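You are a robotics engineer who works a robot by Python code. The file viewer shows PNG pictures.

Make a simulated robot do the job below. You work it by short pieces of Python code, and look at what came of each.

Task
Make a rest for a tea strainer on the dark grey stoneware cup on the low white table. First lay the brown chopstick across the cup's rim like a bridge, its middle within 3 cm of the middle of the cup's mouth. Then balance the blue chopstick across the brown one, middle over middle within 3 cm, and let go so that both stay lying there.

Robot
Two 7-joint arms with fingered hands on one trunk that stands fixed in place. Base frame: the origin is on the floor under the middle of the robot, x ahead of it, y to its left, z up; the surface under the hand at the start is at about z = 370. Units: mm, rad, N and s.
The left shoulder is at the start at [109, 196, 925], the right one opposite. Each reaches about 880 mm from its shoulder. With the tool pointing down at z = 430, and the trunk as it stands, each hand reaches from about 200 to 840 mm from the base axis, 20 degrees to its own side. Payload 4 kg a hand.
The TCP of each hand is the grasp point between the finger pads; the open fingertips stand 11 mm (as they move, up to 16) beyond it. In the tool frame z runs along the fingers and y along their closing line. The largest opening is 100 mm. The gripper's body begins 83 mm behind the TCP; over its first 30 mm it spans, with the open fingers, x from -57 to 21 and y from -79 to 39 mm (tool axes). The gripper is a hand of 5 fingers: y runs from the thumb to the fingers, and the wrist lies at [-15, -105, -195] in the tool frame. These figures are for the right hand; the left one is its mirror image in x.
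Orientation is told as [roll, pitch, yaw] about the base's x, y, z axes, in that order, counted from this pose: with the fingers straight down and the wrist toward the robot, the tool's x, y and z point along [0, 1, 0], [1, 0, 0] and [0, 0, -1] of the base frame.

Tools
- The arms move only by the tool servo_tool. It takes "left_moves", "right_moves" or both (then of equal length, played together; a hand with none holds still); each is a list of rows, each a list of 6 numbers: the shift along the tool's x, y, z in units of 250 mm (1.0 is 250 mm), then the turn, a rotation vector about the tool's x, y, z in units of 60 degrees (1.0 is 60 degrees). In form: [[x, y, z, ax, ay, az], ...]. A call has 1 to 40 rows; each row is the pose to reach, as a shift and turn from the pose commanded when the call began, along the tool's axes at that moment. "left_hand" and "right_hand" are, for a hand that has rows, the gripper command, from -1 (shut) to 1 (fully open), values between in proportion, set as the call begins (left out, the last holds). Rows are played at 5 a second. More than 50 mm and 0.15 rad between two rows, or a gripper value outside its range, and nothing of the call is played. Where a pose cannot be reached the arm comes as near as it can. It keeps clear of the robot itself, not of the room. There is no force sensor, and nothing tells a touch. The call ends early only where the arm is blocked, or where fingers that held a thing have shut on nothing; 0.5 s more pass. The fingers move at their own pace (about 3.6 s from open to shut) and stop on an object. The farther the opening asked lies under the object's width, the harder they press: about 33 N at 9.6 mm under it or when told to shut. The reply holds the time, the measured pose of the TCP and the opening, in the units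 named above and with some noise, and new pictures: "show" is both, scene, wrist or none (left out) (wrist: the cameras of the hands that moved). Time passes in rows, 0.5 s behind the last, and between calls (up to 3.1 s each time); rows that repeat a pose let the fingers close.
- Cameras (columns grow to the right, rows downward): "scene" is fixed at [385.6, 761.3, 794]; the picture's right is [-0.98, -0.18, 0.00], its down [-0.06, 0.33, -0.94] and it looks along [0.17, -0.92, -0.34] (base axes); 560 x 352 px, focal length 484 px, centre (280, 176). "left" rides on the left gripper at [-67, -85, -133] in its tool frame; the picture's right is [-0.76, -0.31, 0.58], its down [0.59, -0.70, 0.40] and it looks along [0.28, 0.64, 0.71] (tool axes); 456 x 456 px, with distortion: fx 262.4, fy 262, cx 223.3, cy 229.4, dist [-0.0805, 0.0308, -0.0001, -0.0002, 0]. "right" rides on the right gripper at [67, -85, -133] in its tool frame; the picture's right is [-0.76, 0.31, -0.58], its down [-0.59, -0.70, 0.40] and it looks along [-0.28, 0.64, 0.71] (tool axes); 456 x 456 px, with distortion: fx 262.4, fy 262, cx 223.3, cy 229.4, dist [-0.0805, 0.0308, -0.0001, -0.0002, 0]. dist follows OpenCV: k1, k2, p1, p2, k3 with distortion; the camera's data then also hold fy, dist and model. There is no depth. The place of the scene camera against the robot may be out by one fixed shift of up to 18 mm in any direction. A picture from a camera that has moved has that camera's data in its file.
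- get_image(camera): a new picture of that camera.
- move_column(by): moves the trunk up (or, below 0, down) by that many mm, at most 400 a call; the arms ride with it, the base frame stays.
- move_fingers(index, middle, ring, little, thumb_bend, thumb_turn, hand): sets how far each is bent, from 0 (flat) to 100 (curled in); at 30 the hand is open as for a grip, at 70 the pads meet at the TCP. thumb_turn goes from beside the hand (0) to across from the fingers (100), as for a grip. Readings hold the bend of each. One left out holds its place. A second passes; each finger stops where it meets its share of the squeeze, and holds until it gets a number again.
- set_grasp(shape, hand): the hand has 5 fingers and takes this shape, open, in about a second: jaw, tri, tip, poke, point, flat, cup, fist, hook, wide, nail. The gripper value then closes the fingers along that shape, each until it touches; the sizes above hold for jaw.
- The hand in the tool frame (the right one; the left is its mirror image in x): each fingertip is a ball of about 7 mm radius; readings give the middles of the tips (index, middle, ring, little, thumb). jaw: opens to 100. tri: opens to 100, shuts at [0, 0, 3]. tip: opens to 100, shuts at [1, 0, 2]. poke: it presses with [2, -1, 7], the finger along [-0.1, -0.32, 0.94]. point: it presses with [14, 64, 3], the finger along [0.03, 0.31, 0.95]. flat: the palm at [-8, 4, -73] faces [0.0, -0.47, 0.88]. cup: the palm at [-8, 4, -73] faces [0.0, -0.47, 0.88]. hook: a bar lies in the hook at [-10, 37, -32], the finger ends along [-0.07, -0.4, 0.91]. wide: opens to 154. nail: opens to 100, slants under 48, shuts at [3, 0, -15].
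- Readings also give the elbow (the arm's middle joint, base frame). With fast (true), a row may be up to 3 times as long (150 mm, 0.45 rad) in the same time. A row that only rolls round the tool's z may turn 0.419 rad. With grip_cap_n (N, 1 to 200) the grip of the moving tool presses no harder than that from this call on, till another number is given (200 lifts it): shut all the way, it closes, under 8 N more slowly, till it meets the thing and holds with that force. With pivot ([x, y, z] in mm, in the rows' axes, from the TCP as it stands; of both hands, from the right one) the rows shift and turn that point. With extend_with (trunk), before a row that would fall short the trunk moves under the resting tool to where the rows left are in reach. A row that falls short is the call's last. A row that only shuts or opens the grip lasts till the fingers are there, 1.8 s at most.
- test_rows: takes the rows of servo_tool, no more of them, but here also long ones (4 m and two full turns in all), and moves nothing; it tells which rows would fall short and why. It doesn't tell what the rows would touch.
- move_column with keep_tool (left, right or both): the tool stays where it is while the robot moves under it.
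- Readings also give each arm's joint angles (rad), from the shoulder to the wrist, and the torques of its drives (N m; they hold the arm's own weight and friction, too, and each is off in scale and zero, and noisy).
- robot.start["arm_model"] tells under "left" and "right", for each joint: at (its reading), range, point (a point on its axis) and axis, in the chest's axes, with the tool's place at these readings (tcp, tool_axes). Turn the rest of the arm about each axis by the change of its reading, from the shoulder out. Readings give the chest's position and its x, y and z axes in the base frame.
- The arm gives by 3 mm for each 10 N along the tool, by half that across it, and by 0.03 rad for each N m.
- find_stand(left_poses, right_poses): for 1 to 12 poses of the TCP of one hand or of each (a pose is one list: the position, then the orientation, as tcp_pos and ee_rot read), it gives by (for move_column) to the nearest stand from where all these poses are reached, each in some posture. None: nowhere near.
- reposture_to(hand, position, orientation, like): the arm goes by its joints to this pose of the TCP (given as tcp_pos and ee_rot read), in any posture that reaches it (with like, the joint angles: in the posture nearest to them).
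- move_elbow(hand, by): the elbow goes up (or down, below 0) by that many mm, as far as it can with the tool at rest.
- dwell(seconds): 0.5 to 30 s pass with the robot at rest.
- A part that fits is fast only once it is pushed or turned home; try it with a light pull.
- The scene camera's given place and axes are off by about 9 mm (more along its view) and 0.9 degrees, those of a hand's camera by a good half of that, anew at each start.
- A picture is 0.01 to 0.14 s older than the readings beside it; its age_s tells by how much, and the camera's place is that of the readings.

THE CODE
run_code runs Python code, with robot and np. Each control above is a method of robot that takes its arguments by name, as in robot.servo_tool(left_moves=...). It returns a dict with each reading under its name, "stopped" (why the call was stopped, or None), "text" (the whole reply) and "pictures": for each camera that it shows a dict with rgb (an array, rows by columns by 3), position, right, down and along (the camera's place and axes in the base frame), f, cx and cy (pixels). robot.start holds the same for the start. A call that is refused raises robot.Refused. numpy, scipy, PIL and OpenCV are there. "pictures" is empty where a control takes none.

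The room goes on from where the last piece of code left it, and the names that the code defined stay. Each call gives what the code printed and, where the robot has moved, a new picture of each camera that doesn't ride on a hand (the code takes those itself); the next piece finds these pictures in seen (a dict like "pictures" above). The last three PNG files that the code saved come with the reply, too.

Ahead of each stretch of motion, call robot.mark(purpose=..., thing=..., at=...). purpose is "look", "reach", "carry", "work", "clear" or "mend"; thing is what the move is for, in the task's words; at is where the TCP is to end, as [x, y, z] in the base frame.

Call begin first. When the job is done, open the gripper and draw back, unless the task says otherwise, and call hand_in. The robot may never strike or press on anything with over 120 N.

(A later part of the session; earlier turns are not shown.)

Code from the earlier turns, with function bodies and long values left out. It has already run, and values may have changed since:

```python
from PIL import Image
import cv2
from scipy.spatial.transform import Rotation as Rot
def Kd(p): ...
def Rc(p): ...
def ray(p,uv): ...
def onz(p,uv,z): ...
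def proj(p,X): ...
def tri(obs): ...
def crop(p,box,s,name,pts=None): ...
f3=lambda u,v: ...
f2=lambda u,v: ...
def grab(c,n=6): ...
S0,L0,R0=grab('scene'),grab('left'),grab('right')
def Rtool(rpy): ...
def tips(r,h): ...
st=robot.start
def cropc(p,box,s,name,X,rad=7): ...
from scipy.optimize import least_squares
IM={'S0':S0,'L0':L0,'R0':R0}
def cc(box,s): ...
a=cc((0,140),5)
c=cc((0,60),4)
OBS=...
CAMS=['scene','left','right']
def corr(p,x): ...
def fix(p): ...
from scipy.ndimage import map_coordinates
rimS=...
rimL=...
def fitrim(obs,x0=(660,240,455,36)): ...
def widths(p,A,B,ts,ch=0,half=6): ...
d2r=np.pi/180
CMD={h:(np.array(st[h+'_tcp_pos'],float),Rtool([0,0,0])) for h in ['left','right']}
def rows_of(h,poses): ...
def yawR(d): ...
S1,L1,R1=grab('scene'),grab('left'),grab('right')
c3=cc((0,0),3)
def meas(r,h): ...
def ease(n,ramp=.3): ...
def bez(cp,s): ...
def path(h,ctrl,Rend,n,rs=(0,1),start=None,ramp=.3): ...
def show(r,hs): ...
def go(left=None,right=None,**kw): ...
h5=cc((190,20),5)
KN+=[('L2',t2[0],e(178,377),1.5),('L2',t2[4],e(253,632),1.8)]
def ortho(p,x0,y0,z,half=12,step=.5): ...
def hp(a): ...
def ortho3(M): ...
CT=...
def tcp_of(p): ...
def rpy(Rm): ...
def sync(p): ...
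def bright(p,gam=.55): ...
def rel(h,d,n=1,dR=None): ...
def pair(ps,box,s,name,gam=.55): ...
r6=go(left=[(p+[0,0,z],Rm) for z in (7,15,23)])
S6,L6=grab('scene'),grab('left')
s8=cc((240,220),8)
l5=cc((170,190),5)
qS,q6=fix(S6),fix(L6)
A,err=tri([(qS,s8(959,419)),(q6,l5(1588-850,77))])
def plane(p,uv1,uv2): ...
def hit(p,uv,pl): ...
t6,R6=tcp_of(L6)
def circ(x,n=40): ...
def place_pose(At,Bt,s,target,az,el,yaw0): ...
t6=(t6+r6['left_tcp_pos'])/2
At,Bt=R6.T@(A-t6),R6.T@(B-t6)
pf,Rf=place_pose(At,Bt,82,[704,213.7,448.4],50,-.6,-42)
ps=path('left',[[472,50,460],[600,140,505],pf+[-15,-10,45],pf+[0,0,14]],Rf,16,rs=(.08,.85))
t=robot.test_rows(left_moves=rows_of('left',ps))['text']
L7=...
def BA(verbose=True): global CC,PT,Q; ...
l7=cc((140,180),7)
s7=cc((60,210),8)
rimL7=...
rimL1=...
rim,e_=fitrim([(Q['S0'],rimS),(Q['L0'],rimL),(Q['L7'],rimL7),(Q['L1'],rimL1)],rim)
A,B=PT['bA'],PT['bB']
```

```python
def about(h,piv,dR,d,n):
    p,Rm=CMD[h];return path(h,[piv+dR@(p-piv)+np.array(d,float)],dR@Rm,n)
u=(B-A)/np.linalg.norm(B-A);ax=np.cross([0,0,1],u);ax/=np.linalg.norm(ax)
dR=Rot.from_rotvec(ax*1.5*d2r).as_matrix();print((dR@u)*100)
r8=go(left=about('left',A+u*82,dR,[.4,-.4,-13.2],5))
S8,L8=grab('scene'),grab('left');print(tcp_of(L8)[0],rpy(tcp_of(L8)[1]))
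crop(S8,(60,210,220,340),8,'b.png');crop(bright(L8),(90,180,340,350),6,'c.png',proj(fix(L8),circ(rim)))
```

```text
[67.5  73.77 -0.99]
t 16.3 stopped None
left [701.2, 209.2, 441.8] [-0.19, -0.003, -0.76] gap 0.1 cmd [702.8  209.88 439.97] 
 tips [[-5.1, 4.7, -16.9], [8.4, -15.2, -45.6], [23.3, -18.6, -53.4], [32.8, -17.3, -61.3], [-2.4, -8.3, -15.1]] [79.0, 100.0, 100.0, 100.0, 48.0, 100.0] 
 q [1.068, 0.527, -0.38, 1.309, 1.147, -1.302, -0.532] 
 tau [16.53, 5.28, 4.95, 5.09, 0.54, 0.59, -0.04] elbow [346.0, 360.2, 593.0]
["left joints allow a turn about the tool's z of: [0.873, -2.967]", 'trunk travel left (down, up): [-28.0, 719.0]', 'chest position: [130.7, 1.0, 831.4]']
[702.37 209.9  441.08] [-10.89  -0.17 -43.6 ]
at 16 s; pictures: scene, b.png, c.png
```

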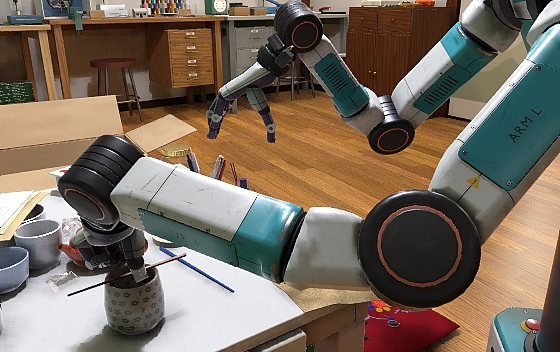

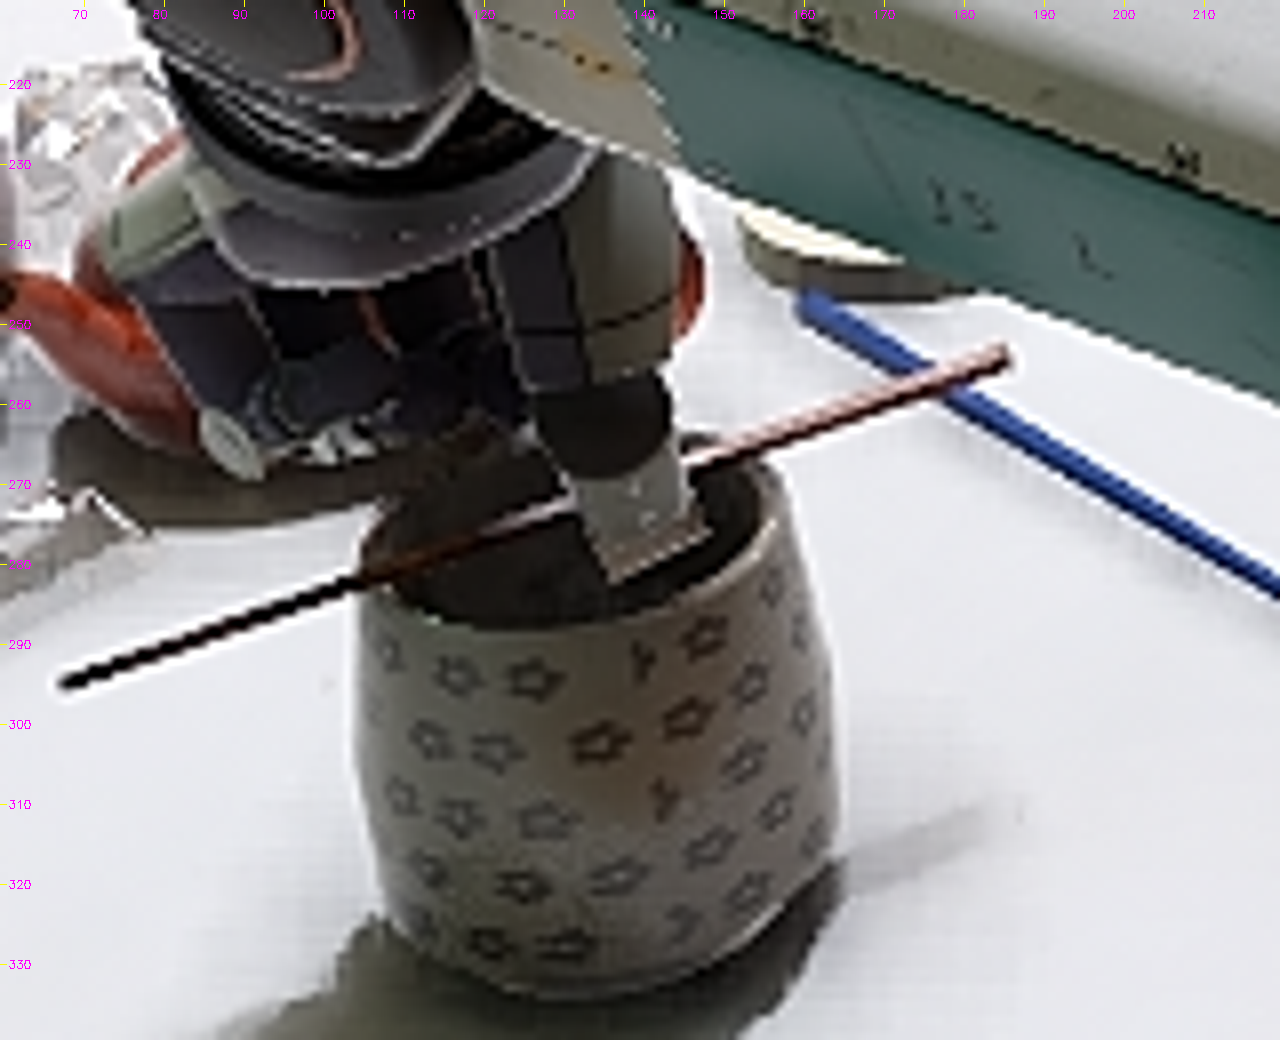

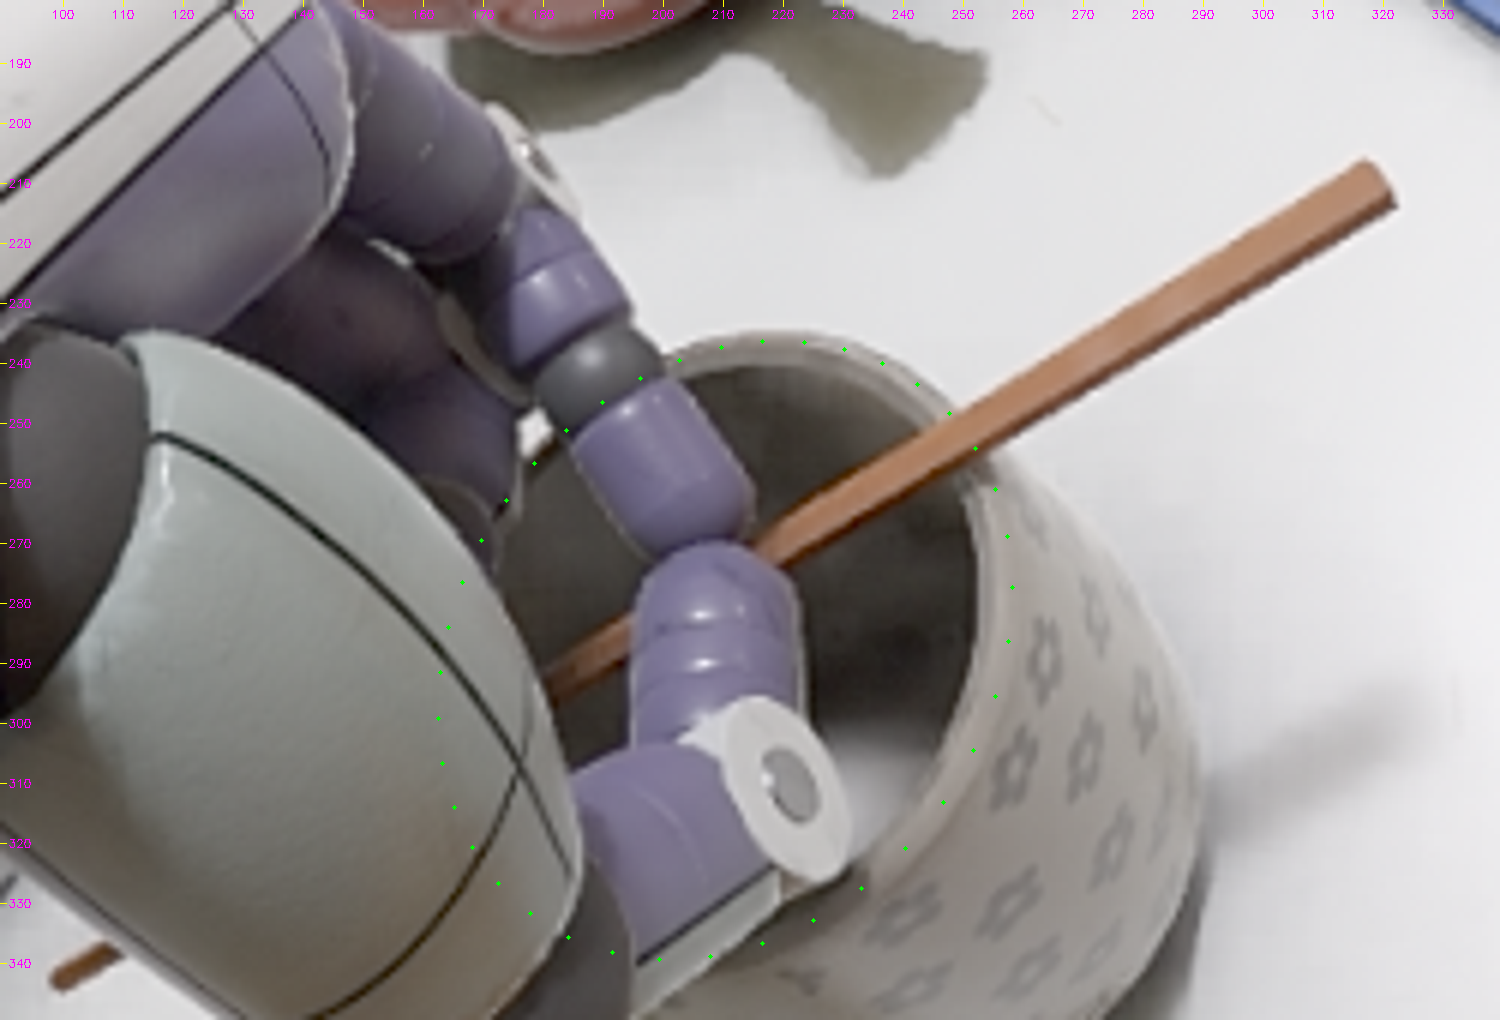

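```python
def gray(p): return cv2.cvtColor(p['rgb'],cv2.COLOR_RGB2GRAY)
def refine(p,ref,names,extra=()):
    q=fix(p); X=np.array([PT[n] for n in names]+list(extra)); u0=proj(ref,X).astype(np.float32); u1=proj(q,X).astype(np.float32)
    u,stt,_=cv2.calcOpticalFlowPyrLK(gray(ref),gray(p),u0[:,None],u1[:,None].copy(),winSize=(13,13),maxLevel=0,flags=cv2.OPTFLOW_USE_INITIAL_FLOW)
    u=u[:,0];ok=(stt[:,0]==1)&(np.linalg.norm(u-u1,axis=1)<4)
    s=least_squares(lambda x:np.r_[x/[.7,.7,.7,1.5,1.5,1.5],((proj(corr(q,x),X[ok])-u[ok])/.25).ravel()],np.zeros(6),loss='soft_l1')
    print('refine',s.x,ok.sum(),'rms',np.sqrt(np.mean(s.fun[6:]**2))*.25);return corr(q,s.x)
NM=['blue_thick','blue_thin','pen_tip','pen_end','knob','handle','paper1','box1','box2']
q8=refine(L8,Q['L7'],NM);l8=cc((90,180),6)
A,e1=tri([(Q['S0'],s7(1009,353)),(q8,l8(1382,183))]);B,e2=tri([(Q['S0'],s7(58,686)),(q8,l8(53,982))])
print(A,e1,B,e2,np.linalg.norm(B-A),[A+(B-A)*s/170 for s in (48,82,116)])
print(fitrim([(Q['S0'],rimS),(q8,[l8(*x) for x in [(680,362),(720,349),(780,345),(845,353),(885,368),(930,398),(988,480),(1000,540),(1001,620),(989,695),(962,762),(920,830),(870,880)]])],rim))
```

```text
refine [0.72 0.1  0.07 1.35 0.94 0.03] 9 rms 0.33875813718950976
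[648.56 151.85 451.5 ] [0.2, 0.2] [761.9  278.08 448.79] [0.2, 0.2] 169.67307591811345 [array([680.56, 187.49, 450.74]), array([703.23, 212.74, 450.2 ]), array([725.9 , 237.98, 449.65])]
(array([704.08, 213.65, 445.89,  34.32]), array([-0.16, -0.97, -0.62, -0.05,  0.33,  0.34,  0.82,  0.76,  0.43,
        0.16,  0.05,  0.11,  0.31,  0.59,  0.26,  0.47,  0.01, -0.3 ,
       -0.62, -0.82,  0.04,  0.42,  0.02, -0.02, -0.31, -0.02]))
at 16 s; pictures: none, as the robot has not moved
```

```python
def toolcam(h):
    p=dict(IM['L0' if h=='left' else 'R0']);o,M=CT[h];p['position']=o;p['right'],p['down'],p['along']=M.T;return fix(p)
tc=toolcam('left');t8,R8=tcp_of(L8)
for x in (-8,-10.5,-13):
    pl=(np.array([x,0,0.]),np.array([1.,0,0]))
    c1=hit(tc,l8(790,786),pl);c2=hit(tc,(228.7,325.7),pl)
    print(x,'shut',c1,t8+R8@c1,'r',np.linalg.norm(hit(tc,l8(822,878),pl)-c1),'open16',c2,t8+R8@c2,'open100',hit(tc,(244,368.5),pl))
print('tip',t8+R8@np.array([-2.4,-8.5,-15.7]))
# joint disc at start, seen by the scene camera on the thumb's other side
print(Rtool([0,0,0]).T@(hit(Q['S0'],h5(1120,1062),(np.array([0,285.7+8,0]),np.array([0,1.,0])))-st['left_tcp_pos']))
```

```text
-8 shut [ -8.   -28.92 -18.15] [678.34 226.68 460.32] r 8.656193576965025 open16 [ -8.   -37.19 -15.77] [672.04 232.06 457.97] open100 [ -8.   -58.76 -15.24]
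-10.5 shut [-10.5  -31.13 -22.55] [675.61 227.04 465.12] r 8.321134677616309 open16 [-10.5  -39.09 -20.27] [669.55 232.21 462.85] open100 [-10.5  -59.82 -19.76]
-13 shut [-13.   -33.34 -26.96] [672.87 227.4  469.91] r 7.986075778267592 open16 [-13.   -40.98 -24.78] [667.07 232.37 467.74] open100 [-13.   -60.88 -24.28]
tip [696.6  216.24 456.92]
[  8.   -57.23 -18.78]
at 16 s; pictures: none, as the robot has not moved
```

```python
r9=go(left=rel('left',[.4,.4,-1.4]))
S9,L9=grab('scene'),grab('left');print(tcp_of(L9)[0],rpy(tcp_of(L9)[1]))
robot.mark(purpose='clear',thing='brown chopstick',at=[round(float(v),1) for v in CMD['left'][0]])
r10=go(left=[CMD['left']],left_hand=-0.72)
S10,L10=grab('scene'),grab('left');print(tcp_of(L10)[0],rpy(tcp_of(L10)[1]))
pair([S9,S10],(60,230,200,340),6,'b.png',1);pair([L9,L10],(150,190,340,350),4,'a.png');crop(bright(L10),(90,180,340,350),6,'c.png')
```

```text
t 16.8 stopped None
left [701.0, 210.7, 439.5] [-0.192, -0.003, -0.76] gap 0.1 cmd [703.2  210.28 438.57] 
 tips [[-5.1, 4.7, -16.9], [8.4, -15.2, -45.6], [23.3, -18.6, -53.4], [32.8, -17.3, -61.3], [-2.4, -8.3, -15.1]] [79.0, 100.0, 100.0, 100.0, 48.0, 100.0] 
 q [1.068, 0.527, -0.379, 1.306, 1.148, -1.3, -0.538] 
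 tau [16.6, 5.38, 4.94, 4.67, 0.6, 0.61, -0.1] elbow [346.0, 360.2, 593.0]
["left joints allow a turn about the tool's z of: [0.873, -2.967]", 'trunk travel left (down, up): [-28.0, 719.0]', 'chest position: [130.7, 1.0, 831.4]']
[701.51 210.1  441.48] [-10.89  -0.17 -43.55]
t 18.2 stopped None
left [701.0, 210.7, 439.3] [-0.192, -0.003, -0.76] gap 14.7 cmd [703.2  210.28 438.57] 
 tips [[-3.4, 15.5, -15.2], [8.3, -13.6, -33.5], [22.7, -17.1, -41.0], [33.9, -16.8, -50.0], [-3.2, -15.5, -14.4]] [74.0, 92.0, 94.0, 96.0, 48.0, 100.0] 
 q [1.068, 0.527, -0.379, 1.306, 1.148, -1.3, -0.538] 
 tau [16.89, 4.61, 4.83, 4.94, 0.61, 0.59, -0.08] elbow [346.0, 360.2, 593.0]
["left joints allow a turn about the tool's z of: [0.873, -2.967]", 'trunk travel left (down, up): [-28.0, 719.0]', 'chest position: [130.7, 1.0, 831.4]']
[701.58 210.15 441.35] [-10.89  -0.15 -43.54]
at 18 s; pictures: scene, b.png, a.png, c.png
```

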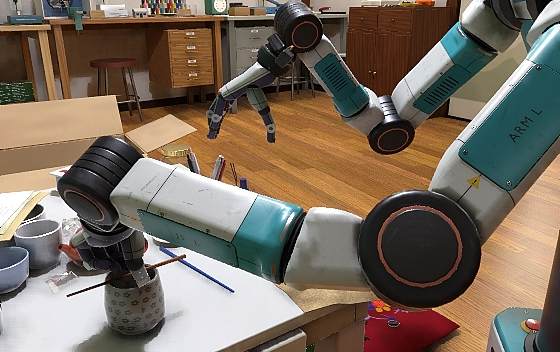

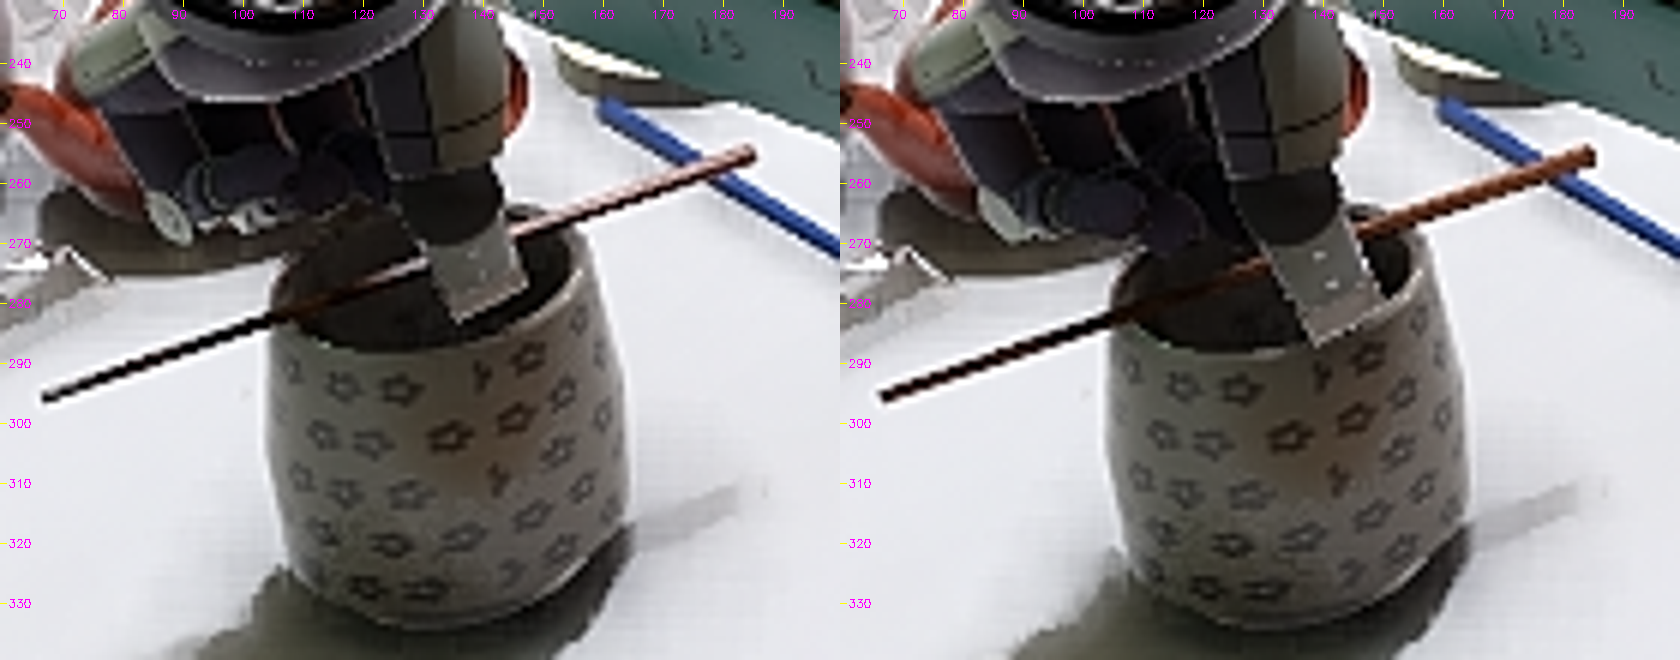

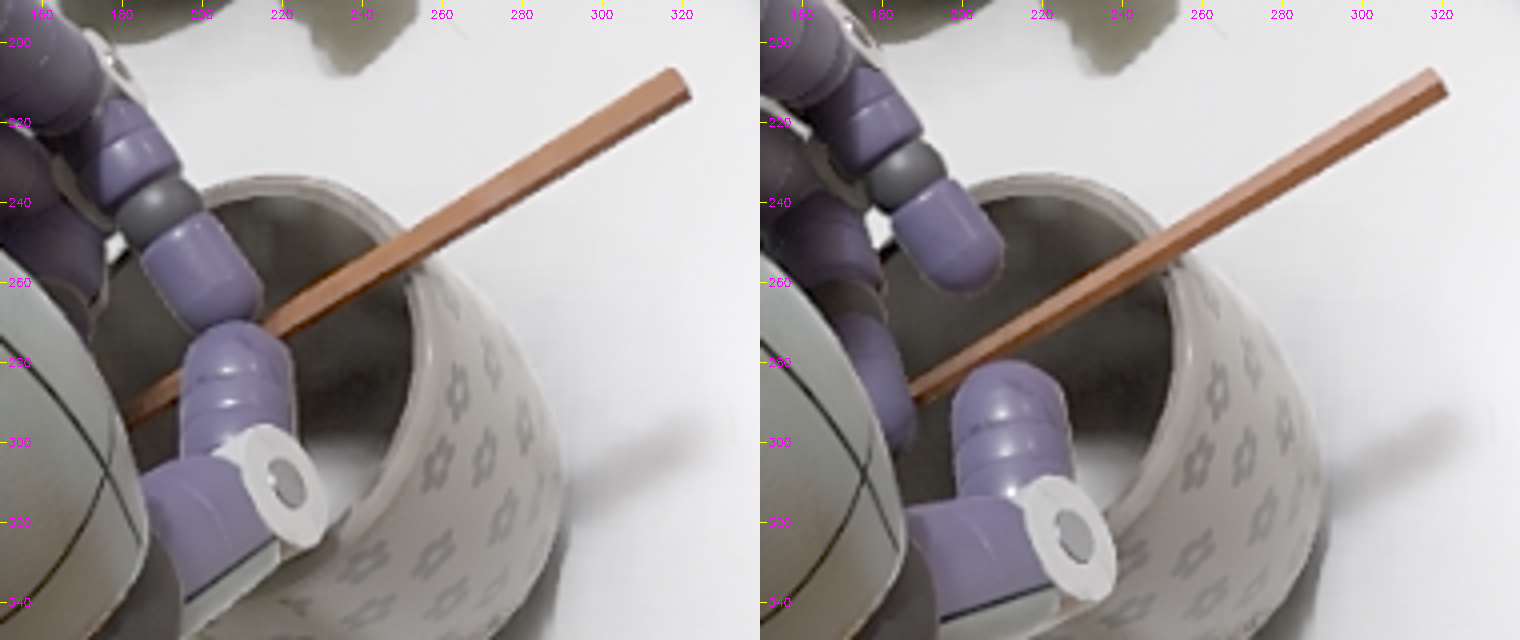

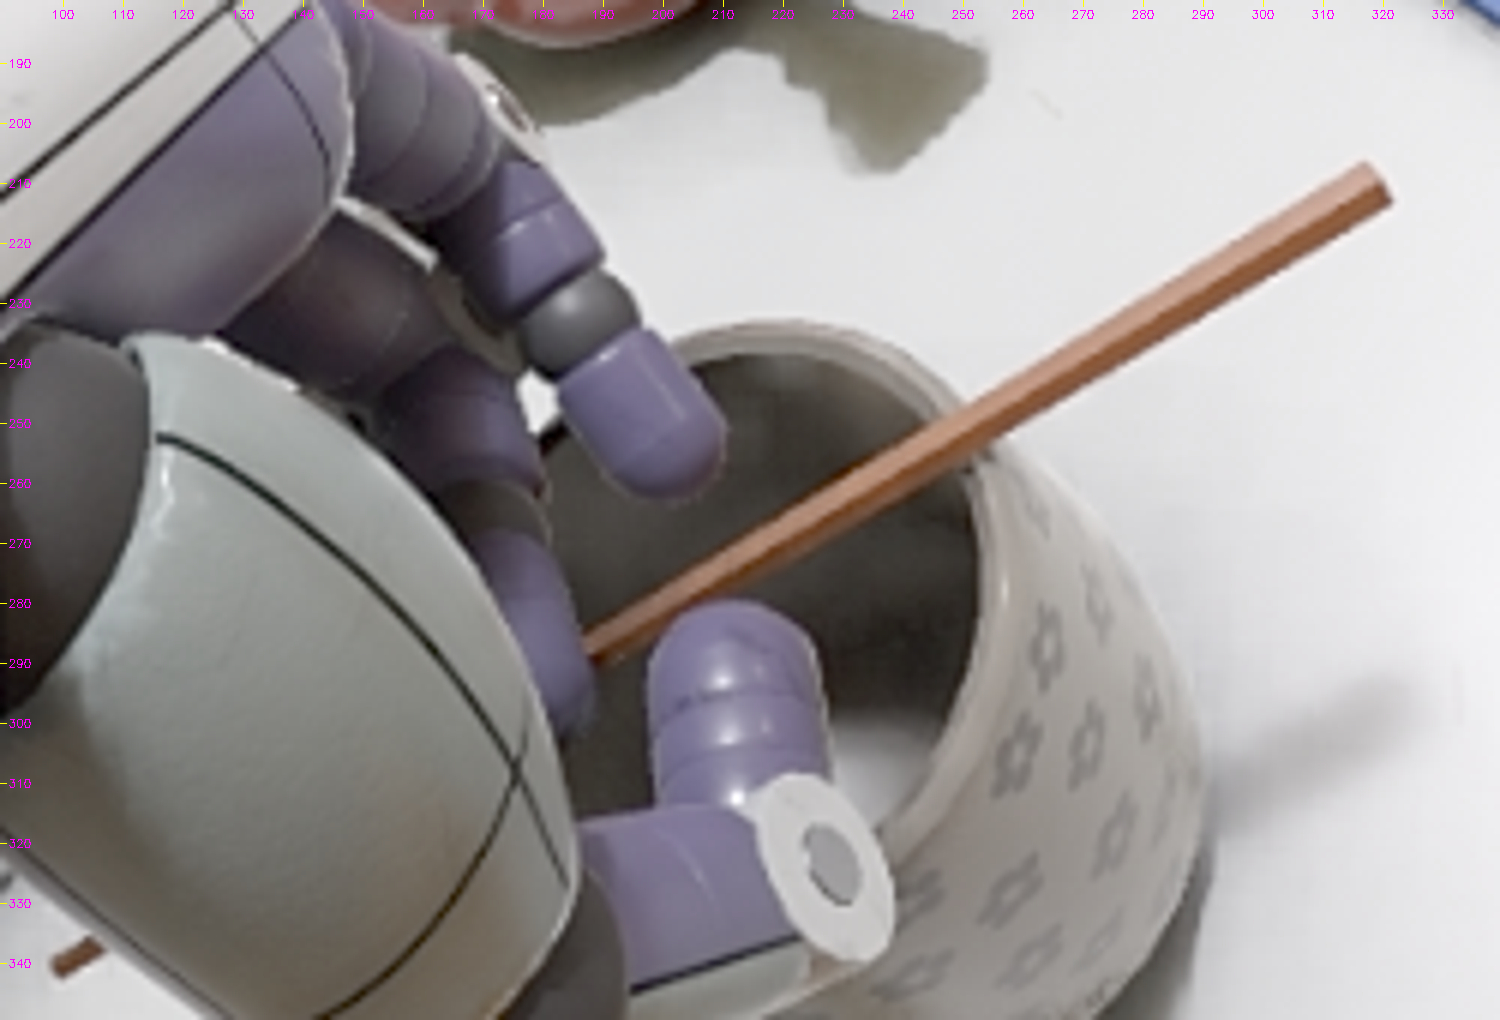

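```python
q10=refine(L10,Q['L7'],NM);s6=cc((60,230),6)
BrA,e1=tri([(Q['S0'],s6(1596-840,155)),(q10,l8(1381,181))]);BrB,e2=tri([(Q['S0'],s6(880-840,398)),(q10,l8(55,970))])
print(BrA,e1,BrB,e2,np.linalg.norm(BrB-BrA),(BrA+BrB)/2)
def strip(p,A,B,half=8,ext=6,k=7):
    Ln=np.linalg.norm(B-A);u=(B-A)/Ln;n3=np.cross(u,A-p['position']);n3/=np.linalg.norm(n3)
    ss=np.arange(-ext,Ln+ext,1/k);ww=np.arange(-half,half+1e-6,.1)
    X=A+ss[None,:,None]*u+ww[:,None,None]*n3;uv=proj(p,X.reshape(-1,3))
    return ss,ww,np.stack([map_coordinates(p['f32'][...,c_],[uv[:,1],uv[:,0]],order=3).reshape(len(ww),len(ss)) for c_ in range(3)],-1)
def stack(strips,name):
    W=max(s.shape[1] for s in strips)
    Image.fromarray(np.vstack([np.pad(np.clip(s,0,255),((2,2),(0,W-s.shape[1]),(0,0))) for s in strips]).astype(np.uint8)).save(name)
bA,bB=PT['blue_thick'],PT['blue_thin']
stack([strip(p,bA,bB)[2] for p in (Q['L7'],q10,Q['L2'],Q['L0'],Q['S0'],Q['R1'])]+[strip(q10,BrA,BrB)[2]],'a.png')
ub=(bB-bA)/np.linalg.norm(bB-bA);nb=np.cross([0,0,1],ub)
for p in (Q['L7'],q10,Q['L2'],Q['L0'],Q['S0'],Q['R1']):
    d=p['position']-bA;print(np.degrees(np.arctan2(d[2],d@nb)))
```

```text
refine [0.06 0.98 0.68 0.83 0.72 1.21] 9 rms 0.3450557649000205
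[649.56 150.75 447.94] [0.3, 0.3] [762.85 278.27 448.07] [0.0, 0.0] 170.57027236388743 [706.21 214.51 448.01]
115.82726067914334
117.40237882805302
58.45490364268988
76.82438746871536
134.6571283409629
65.50732443720581
at 18 s; pictures: a.png
```

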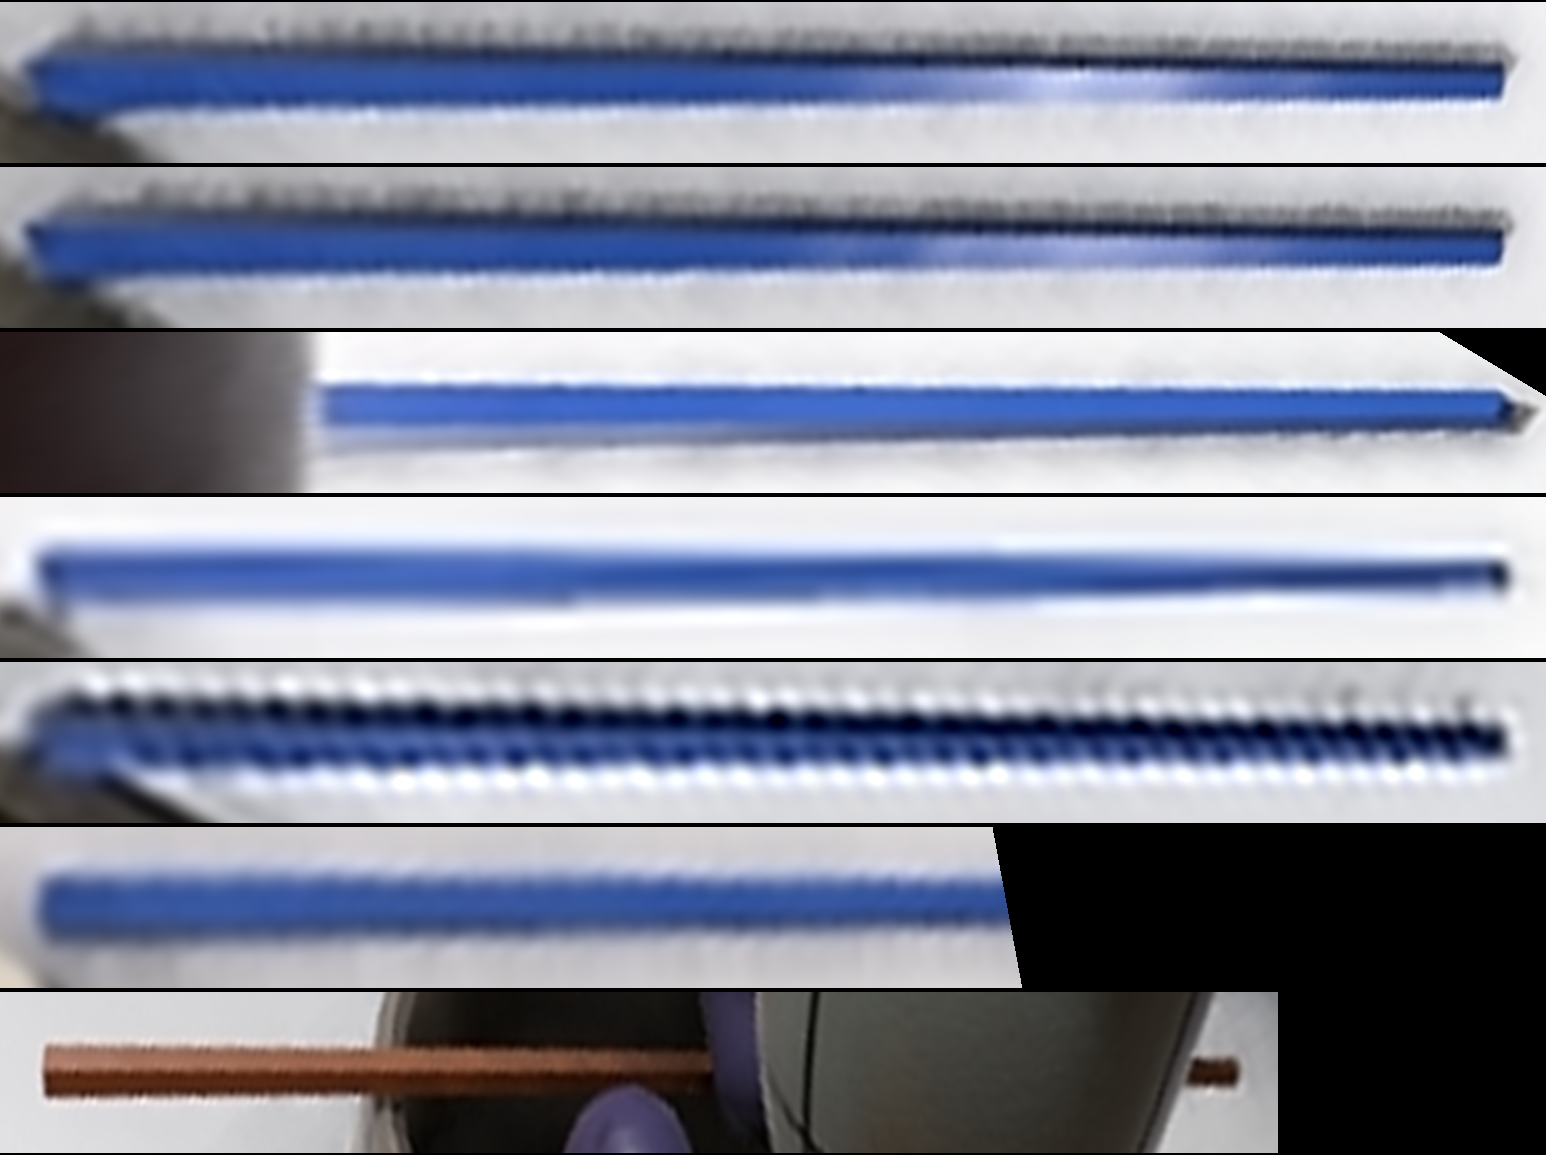

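```python
def edges(p,A,B,s0,s1,ch=0,lin=False):
    ss,ww,im=strip(p,A,B,half=7,k=2);out=[]
    for s in np.arange(s0,s1,8):
        v=im[:,(ss>=s)&(ss<s+8),ch].mean(1)
        if lin: v=(np.clip(v,0,255)/255)**2.2
        lo=np.median(v[abs(ww)<1]);es=[]
        for sg in (-1,1):
            vv=v[70::sg];bg=np.median(vv[50:70]);th=(bg+lo)/2;i=np.argmax(vv>th);es.append(.1*(i-1+(th-vv[i-1])/(vv[i]-vv[i-1])))
        out.append((s+4,es[0],es[1]))
    return np.array(out)
def com(r_,Ln=210): return Ln*(1+2*r_+3*r_*r_)/(4*(1+r_+r_*r_))
for nm,p,s0,s1 in [('L7',Q['L7'],20,112),('L2',Q['L2'],110,205),('L0',Q['L0'],15,200),('S0',Q['S0'],25,200),('R1',Q['R1'],6,125),('R0',Q['R0'],6,125),('L1',Q['L1'],130,200)]:
    for lin in (False,True):
        o=edges(p,bA,bB,s0,s1,lin=lin);w=o[:,1]+o[:,2];k=np.polyfit(o[:,0],w,1);r_=(k[1]+210*k[0])/k[1]
        print(nm,lin,round(k[1],2),round(k[1]+210*k[0],2),round(r_,3),round(com(r_),1),w)
for x in (-9,-11,-13):
    pl=(np.array([x,0,0.]),np.array([1.,0,0]));print('PIP15',hit(tc,l8(508,108),pl),'PIP100',hit(tc,c3(538,604),pl),'DIP',hit(tc,l8(585,315),pl))
for nm,uv,xx in [('PIP idx R',h5(117,213),14),('MCP idx R',h5(140,75),10)]:
    print(nm,Rtool([0,0,0]).T@(hit(Q['S0'],uv,(np.array([0,-92.5+xx,0]),np.array([0,1.,0])))-st['right_tcp_pos']))
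H=PT['handle'];print('handle radius',np.linalg.norm(H-Q['L7']['position'])*np.arccos(ray(Q['L7'],c3(679,484))[1]@ray(Q['L7'],c3(754,484))[1])/2)
print(yawR(56).T@(H-(bA+ub*74-[0,0,12])),np.degrees(np.arctan2(ub[1],ub[0])))
```

```text
L7 False 7.12 4.97 0.698 92.7 [6.84 6.7  6.79 6.8  6.65 6.44 6.24 6.18 6.3  6.05 6.01 6.1 ]
L7 True 7.46 6.29 0.843 99.0 [7.43 7.17 7.37 7.34 7.22 6.95 6.77 6.78 7.2  6.91 6.74 7.11]
L2 False 7.47 4.14 0.555 85.5 [5.66 5.55 5.42 5.23 5.13 5.04 4.96 4.78 4.67 4.58 4.4  4.2 ]
L2 True 7.57 4.62 0.611 88.4 [6.   5.88 5.75 5.55 5.45 5.37 5.35 5.16 5.15 5.05 4.8  4.68]
L0 False 6.19 3.0 0.485 81.6 [5.5  5.52 5.54 5.49 5.5  5.54 5.52 5.27 4.76 4.66 4.6  4.63 4.43 4.44
 4.61 4.43 4.14 3.96 3.69 3.37 3.15 3.11 3.13 3.05]
L0 True 7.0 3.61 0.515 83.4 [6.28 6.28 6.3  6.25 6.27 6.29 6.24 6.03 5.62 5.49 5.36 5.3  5.13 5.14
 5.28 5.07 4.75 4.61 4.38 4.03 3.8  3.74 3.77 3.64]
S0 False 7.82 3.44 0.439 79.1 [7.06 7.18 6.81 6.89 6.59 6.45 6.3  5.87 5.85 5.61 5.59 5.34 5.23 5.04
 4.92 4.58 4.56 4.33 4.18 4.14 3.96 3.68]
S0 True 8.18 3.95 0.482 81.5 [7.57 7.58 7.21 7.25 6.97 6.82 6.71 6.31 6.27 6.02 6.   5.77 5.65 5.45
 5.37 5.04 4.99 4.81 4.66 4.64 4.51 4.24]
R1 False 7.09 3.58 0.505 82.8 [6.86 6.91 6.69 6.59 6.35 6.12 6.02 6.01 5.92 5.81 5.47 5.38 5.36 5.33
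 4.99]
R1 True 7.86 4.17 0.531 84.2 [7.6  7.65 7.46 7.38 7.1  6.78 6.68 6.7  6.65 6.56 6.16 6.05 6.06 6.02
 5.62]
R0 False 6.59 3.56 0.541 84.7 [6.27 6.25 6.4  6.26 5.95 5.63 5.94 5.91 5.43 5.25 5.32 5.18 4.89 5.11
 4.79]
R0 True 7.52 4.26 0.566 86.1 [7.14 7.15 7.32 7.19 6.87 6.51 6.78 6.75 6.28 6.08 6.2  6.03 5.67 5.9
 5.57]
L1 False 6.88 3.61 0.525 83.9 [4.85 4.89 4.35 4.24 4.26 4.19 4.07 3.98 3.82]
L1 True 7.71 4.08 0.529 84.1 [5.46 5.47 5.06 4.81 4.67 4.6  4.56 4.49 4.42]
PIP15 [ -9.    53.18 -32.36] PIP100 [ -9.    52.99 -27.81] DIP [ -9.    21.84 -29.34]
PIP15 [-11.   48.8 -35.5] PIP100 [-11.    48.61 -31.09] DIP [-11.    18.44 -32.57]
PIP15 [-13.    44.42 -38.63] PIP100 [-13.    44.24 -34.37] DIP [-13.    15.05 -35.8 ]
PIP idx R [ 14.    40.96 -36.56]
MCP idx R [ 10.    31.52 -83.08]
handle radius 12.629257953938929
[-26.15  63.72 -60.29] 146.01717419042598
at 18 s; pictures: none, as the robot has not moved
```

```python
OBST={'rod':tri([(Q['S0'],a(1158,115)),(Q['R0'],c(614,964)),(Q['R1'],c3(592,838))])[0],'pens':tri([(Q['S0'],a(1102,78)),(Q['R0'],c(757,934))])[0],'ruler':tri([(Q['S0'],a(1260,268)),(Q['R0'],c(470,1108))])[0],'glue':PT['glue'],'handle':PT['handle']}
print(OBST)
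def segd(X,a_,b_):
    t=np.clip((X-a_)@(b_-a_)/((b_-a_)@(b_-a_)),0,1);return np.linalg.norm(X-a_-t*(b_-a_))
CAPS=[((-15,-105,-195),(-15,-105,-194),47),((-15,-80,-158),(-15,-55,-125),38),((-15,-55,-125),(-15,10,-90),38),((5,30,-83),(5,42,-37),9),((5,42,-37),(3,15,-15),8),((-11,30,-83),(-11,40,-37),9),((-28,30,-83),(-28,40,-37),9),((-45,22,-75),(-45,32,-40),9),((3,-45,-80),(3,-39,-20),14),((3,-39,-20),(3,-15,-15),9),((67,-85,-133),(20,-70,-140),25)]
def clear(p,Rm): return {k:round(min(segd(X,p+Rm@np.array(a_,float),p+Rm@np.array(b_,float))-r_ for a_,b_,r_ in CAPS)) for k,X in OBST.items()}
G=bA+ub*70;Rg=yawR(56);pg=G-Rg@np.array([3.,0,0]);pg[2]=362.5;print(G,pg,clear(pg,Rg))
n=17
ph=pg+[0,0,35]
pr=path('right',[[650,10,575],ph+[-12,3,130],ph+[0,0,50],ph],Rg,n,rs=(0,.8))
pl0=CMD['left'][0]
pl=path('left',[pl0+[0,0,70],pl0+[-10,8,110],[590,280,520],[500,300,490]],yawR(-15),n,rs=(.2,1))
for (p,Rm),(p2,_) in zip(pr,pl): print(p,clear(p,Rm),p2)
t=robot.test_rows(left_moves=rows_of('left',pl),right_moves=rows_of('right',pr))['text'];print(t)
```

```text
{'rod': array([ 648.24, -103.21,  512.66]), 'pens': array([ 680.16, -138.48,  514.87]), 'ruler': array([607.81, -99.76, 452.64]), 'glue': array([ 647.26, -186.99,  448.86]), 'handle': array([755.34,  83.38, 422.58])}
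[701.35  42.94 374.34] [703.83  41.26 362.5 ] {'rod': 19, 'pens': 50, 'ruler': 76, 'glue': 124, 'handle': 20}
[627.16 -88.33 569.24] {'rod': 66, 'pens': 86, 'ruler': 123, 'glue': 160, 'handle': 251} [703.19 210.29 441.89]
[629.97 -77.46 569.45] {'rod': 70, 'pens': 88, 'ruler': 125, 'glue': 165, 'handle': 243} [703.08 210.37 449.39]
[634.63 -61.63 568.82] {'rod': 77, 'pens': 92, 'ruler': 128, 'glue': 173, 'handle': 231} [702.6  210.71 460.55]
[641.34 -42.37 566.16] {'rod': 85, 'pens': 99, 'ruler': 130, 'glue': 183, 'handle': 215} [701.09 211.73 474.44]
[650.16 -21.59 559.96] {'rod': 93, 'pens': 110, 'ruler': 132, 'glue': 194, 'handle': 195} [697.34 214.13 489.66]
[659.63  -3.41 550.14] {'rod': 95, 'pens': 122, 'ruler': 132, 'glue': 198, 'handle': 175} [690.51 218.3  502.84]
[668.73  10.92 537.41] {'rod': 96, 'pens': 134, 'ruler': 130, 'glue': 199, 'handle': 154} [680.37 224.22 512.63]
[677.14  21.84 522.21] {'rod': 97, 'pens': 135, 'ruler': 127, 'glue': 198, 'handle': 134} [666.66 231.88 518.98]
[684.61  29.8  505.04] {'rod': 98, 'pens': 133, 'ruler': 123, 'glue': 196, 'handle': 114} [649.35 241.11 521.98]
[690.96  35.25 486.41] {'rod': 96, 'pens': 121, 'ruler': 120, 'glue': 192, 'handle': 95} [628.57 251.59 521.81]
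[696.04  38.65 466.9 ] {'rod': 84, 'pens': 110, 'ruler': 117, 'glue': 189, 'handle': 77} [604.68 262.86 518.75]
[699.83  40.47 447.11] {'rod': 74, 'pens': 99, 'ruler': 116, 'glue': 178, 'handle': 59} [578.19 274.33 513.19]
[702.19  41.16 428.97] {'rod': 65, 'pens': 89, 'ruler': 116, 'glue': 168, 'handle': 42} [551.79 284.55 506.2 ]
[703.3   41.29 415.25] {'rod': 57, 'pens': 82, 'ruler': 108, 'glue': 161, 'handle': 30} [530.28 291.82 499.78]
[703.72  41.28 405.7 ] {'rod': 52, 'pens': 75, 'ruler': 102, 'glue': 154, 'handle': 23} [514.38 296.45 494.73]
[703.82  41.26 399.91] {'rod': 48, 'pens': 71, 'ruler': 99, 'glue': 150, 'handle': 20} [504.31 299.01 491.43]
[703.83  41.26 397.5 ] {'rod': 46, 'pens': 69, 'ruler': 97, 'glue': 148, 'handle': 19} [500. 300. 490.]
every row is in reach
left fingertips at the last pose, as now bent (base frame): [[513.0, 293.0, 506.0], [488.0, 311.0, 524.0], [488.0, 326.0, 532.0], [492.0, 336.0, 541.0], [484.0, 301.0, 506.0]]
right fingertips at the last pose, as now bent (base frame): [[729.0, 89.0, 398.0], [744.0, 81.0, 394.0], [758.0, 71.0, 398.0], [769.0, 60.0, 419.0], [671.0, -8.0, 395.0]]
at 18 s; pictures: scene
```

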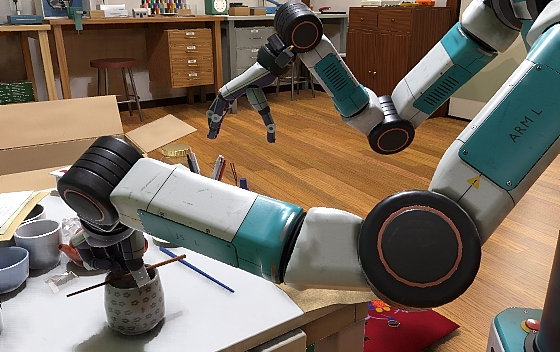

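```python
robot.mark(purpose='reach',thing='blue chopstick',at=[round(float(v),1) for v in pg])
robot.set_grasp(shape='nail',hand='right')
r11=go(left=pl,right=pr,right_hand=-0.69)
S11,L11,R11=grab('scene'),grab('left'),grab('right');print(tcp_of(R11)[0],rpy(tcp_of(R11)[1]))
crop(L11,(180,0,456,220),5,'a.png');crop(R11,(0,0,456,456),3,'b.png');crop(S11,(40,60,360,352),4,'c.png')
```

```text
t 23.3 stopped None
left [498.2, 299.5, 490.0] [0.005, -0.007, -0.262] gap 14.7 cmd [500. 300. 490.] 
 tips [[-3.4, 15.5, -15.2], [7.6, -12.5, -32.5], [22.7, -17.1, -41.0], [33.7, -16.2, -49.0], [-3.2, -15.5, -14.4]] [74.0, 91.0, 93.0, 96.0, 48.0, 100.0] 
 q [0.169, 0.859, 0.161, 2.318, 0.792, -1.253, 0.213] 
 tau [5.46, 10.0, 5.35, 3.57, -0.04, 0.78, -0.06] elbow [115.8, 461.0, 602.7]
right [703.4, 40.6, 399.5] [-0.004, 0.0, 0.975] gap 15.2 cmd [703.83  41.26 397.5 ] 
 tips [[2.7, 15.1, -14.1], [-8.7, -12.0, -32.3], [-22.9, -17.6, -41.6], [-33.0, -16.1, -48.7], [3.5, -15.9, -15.6]] [74.0, 91.0, 94.0, 96.0, 48.0, 100.0] 
 q [1.194, 0.182, -0.817, 1.222, 0.841, -1.058, -0.36] 
 tau [13.69, -1.73, 7.2, 3.83, 0.22, 0.72, 0.04] elbow [393.9, -236.5, 587.8]
["left joints allow a turn about the tool's z of: [3.665, -2.269]", "right joints allow a turn about the tool's z of: [2.269, -0.873]", 'trunk travel left (down, up): [-28.0, 719.0]', 'chest position: [129.9, -0.6, 831.6]']
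[703.81  41.02 398.02] [-0.13  0.15 55.84]
at 23 s; pictures: scene, a.png, b.png, c.png
```

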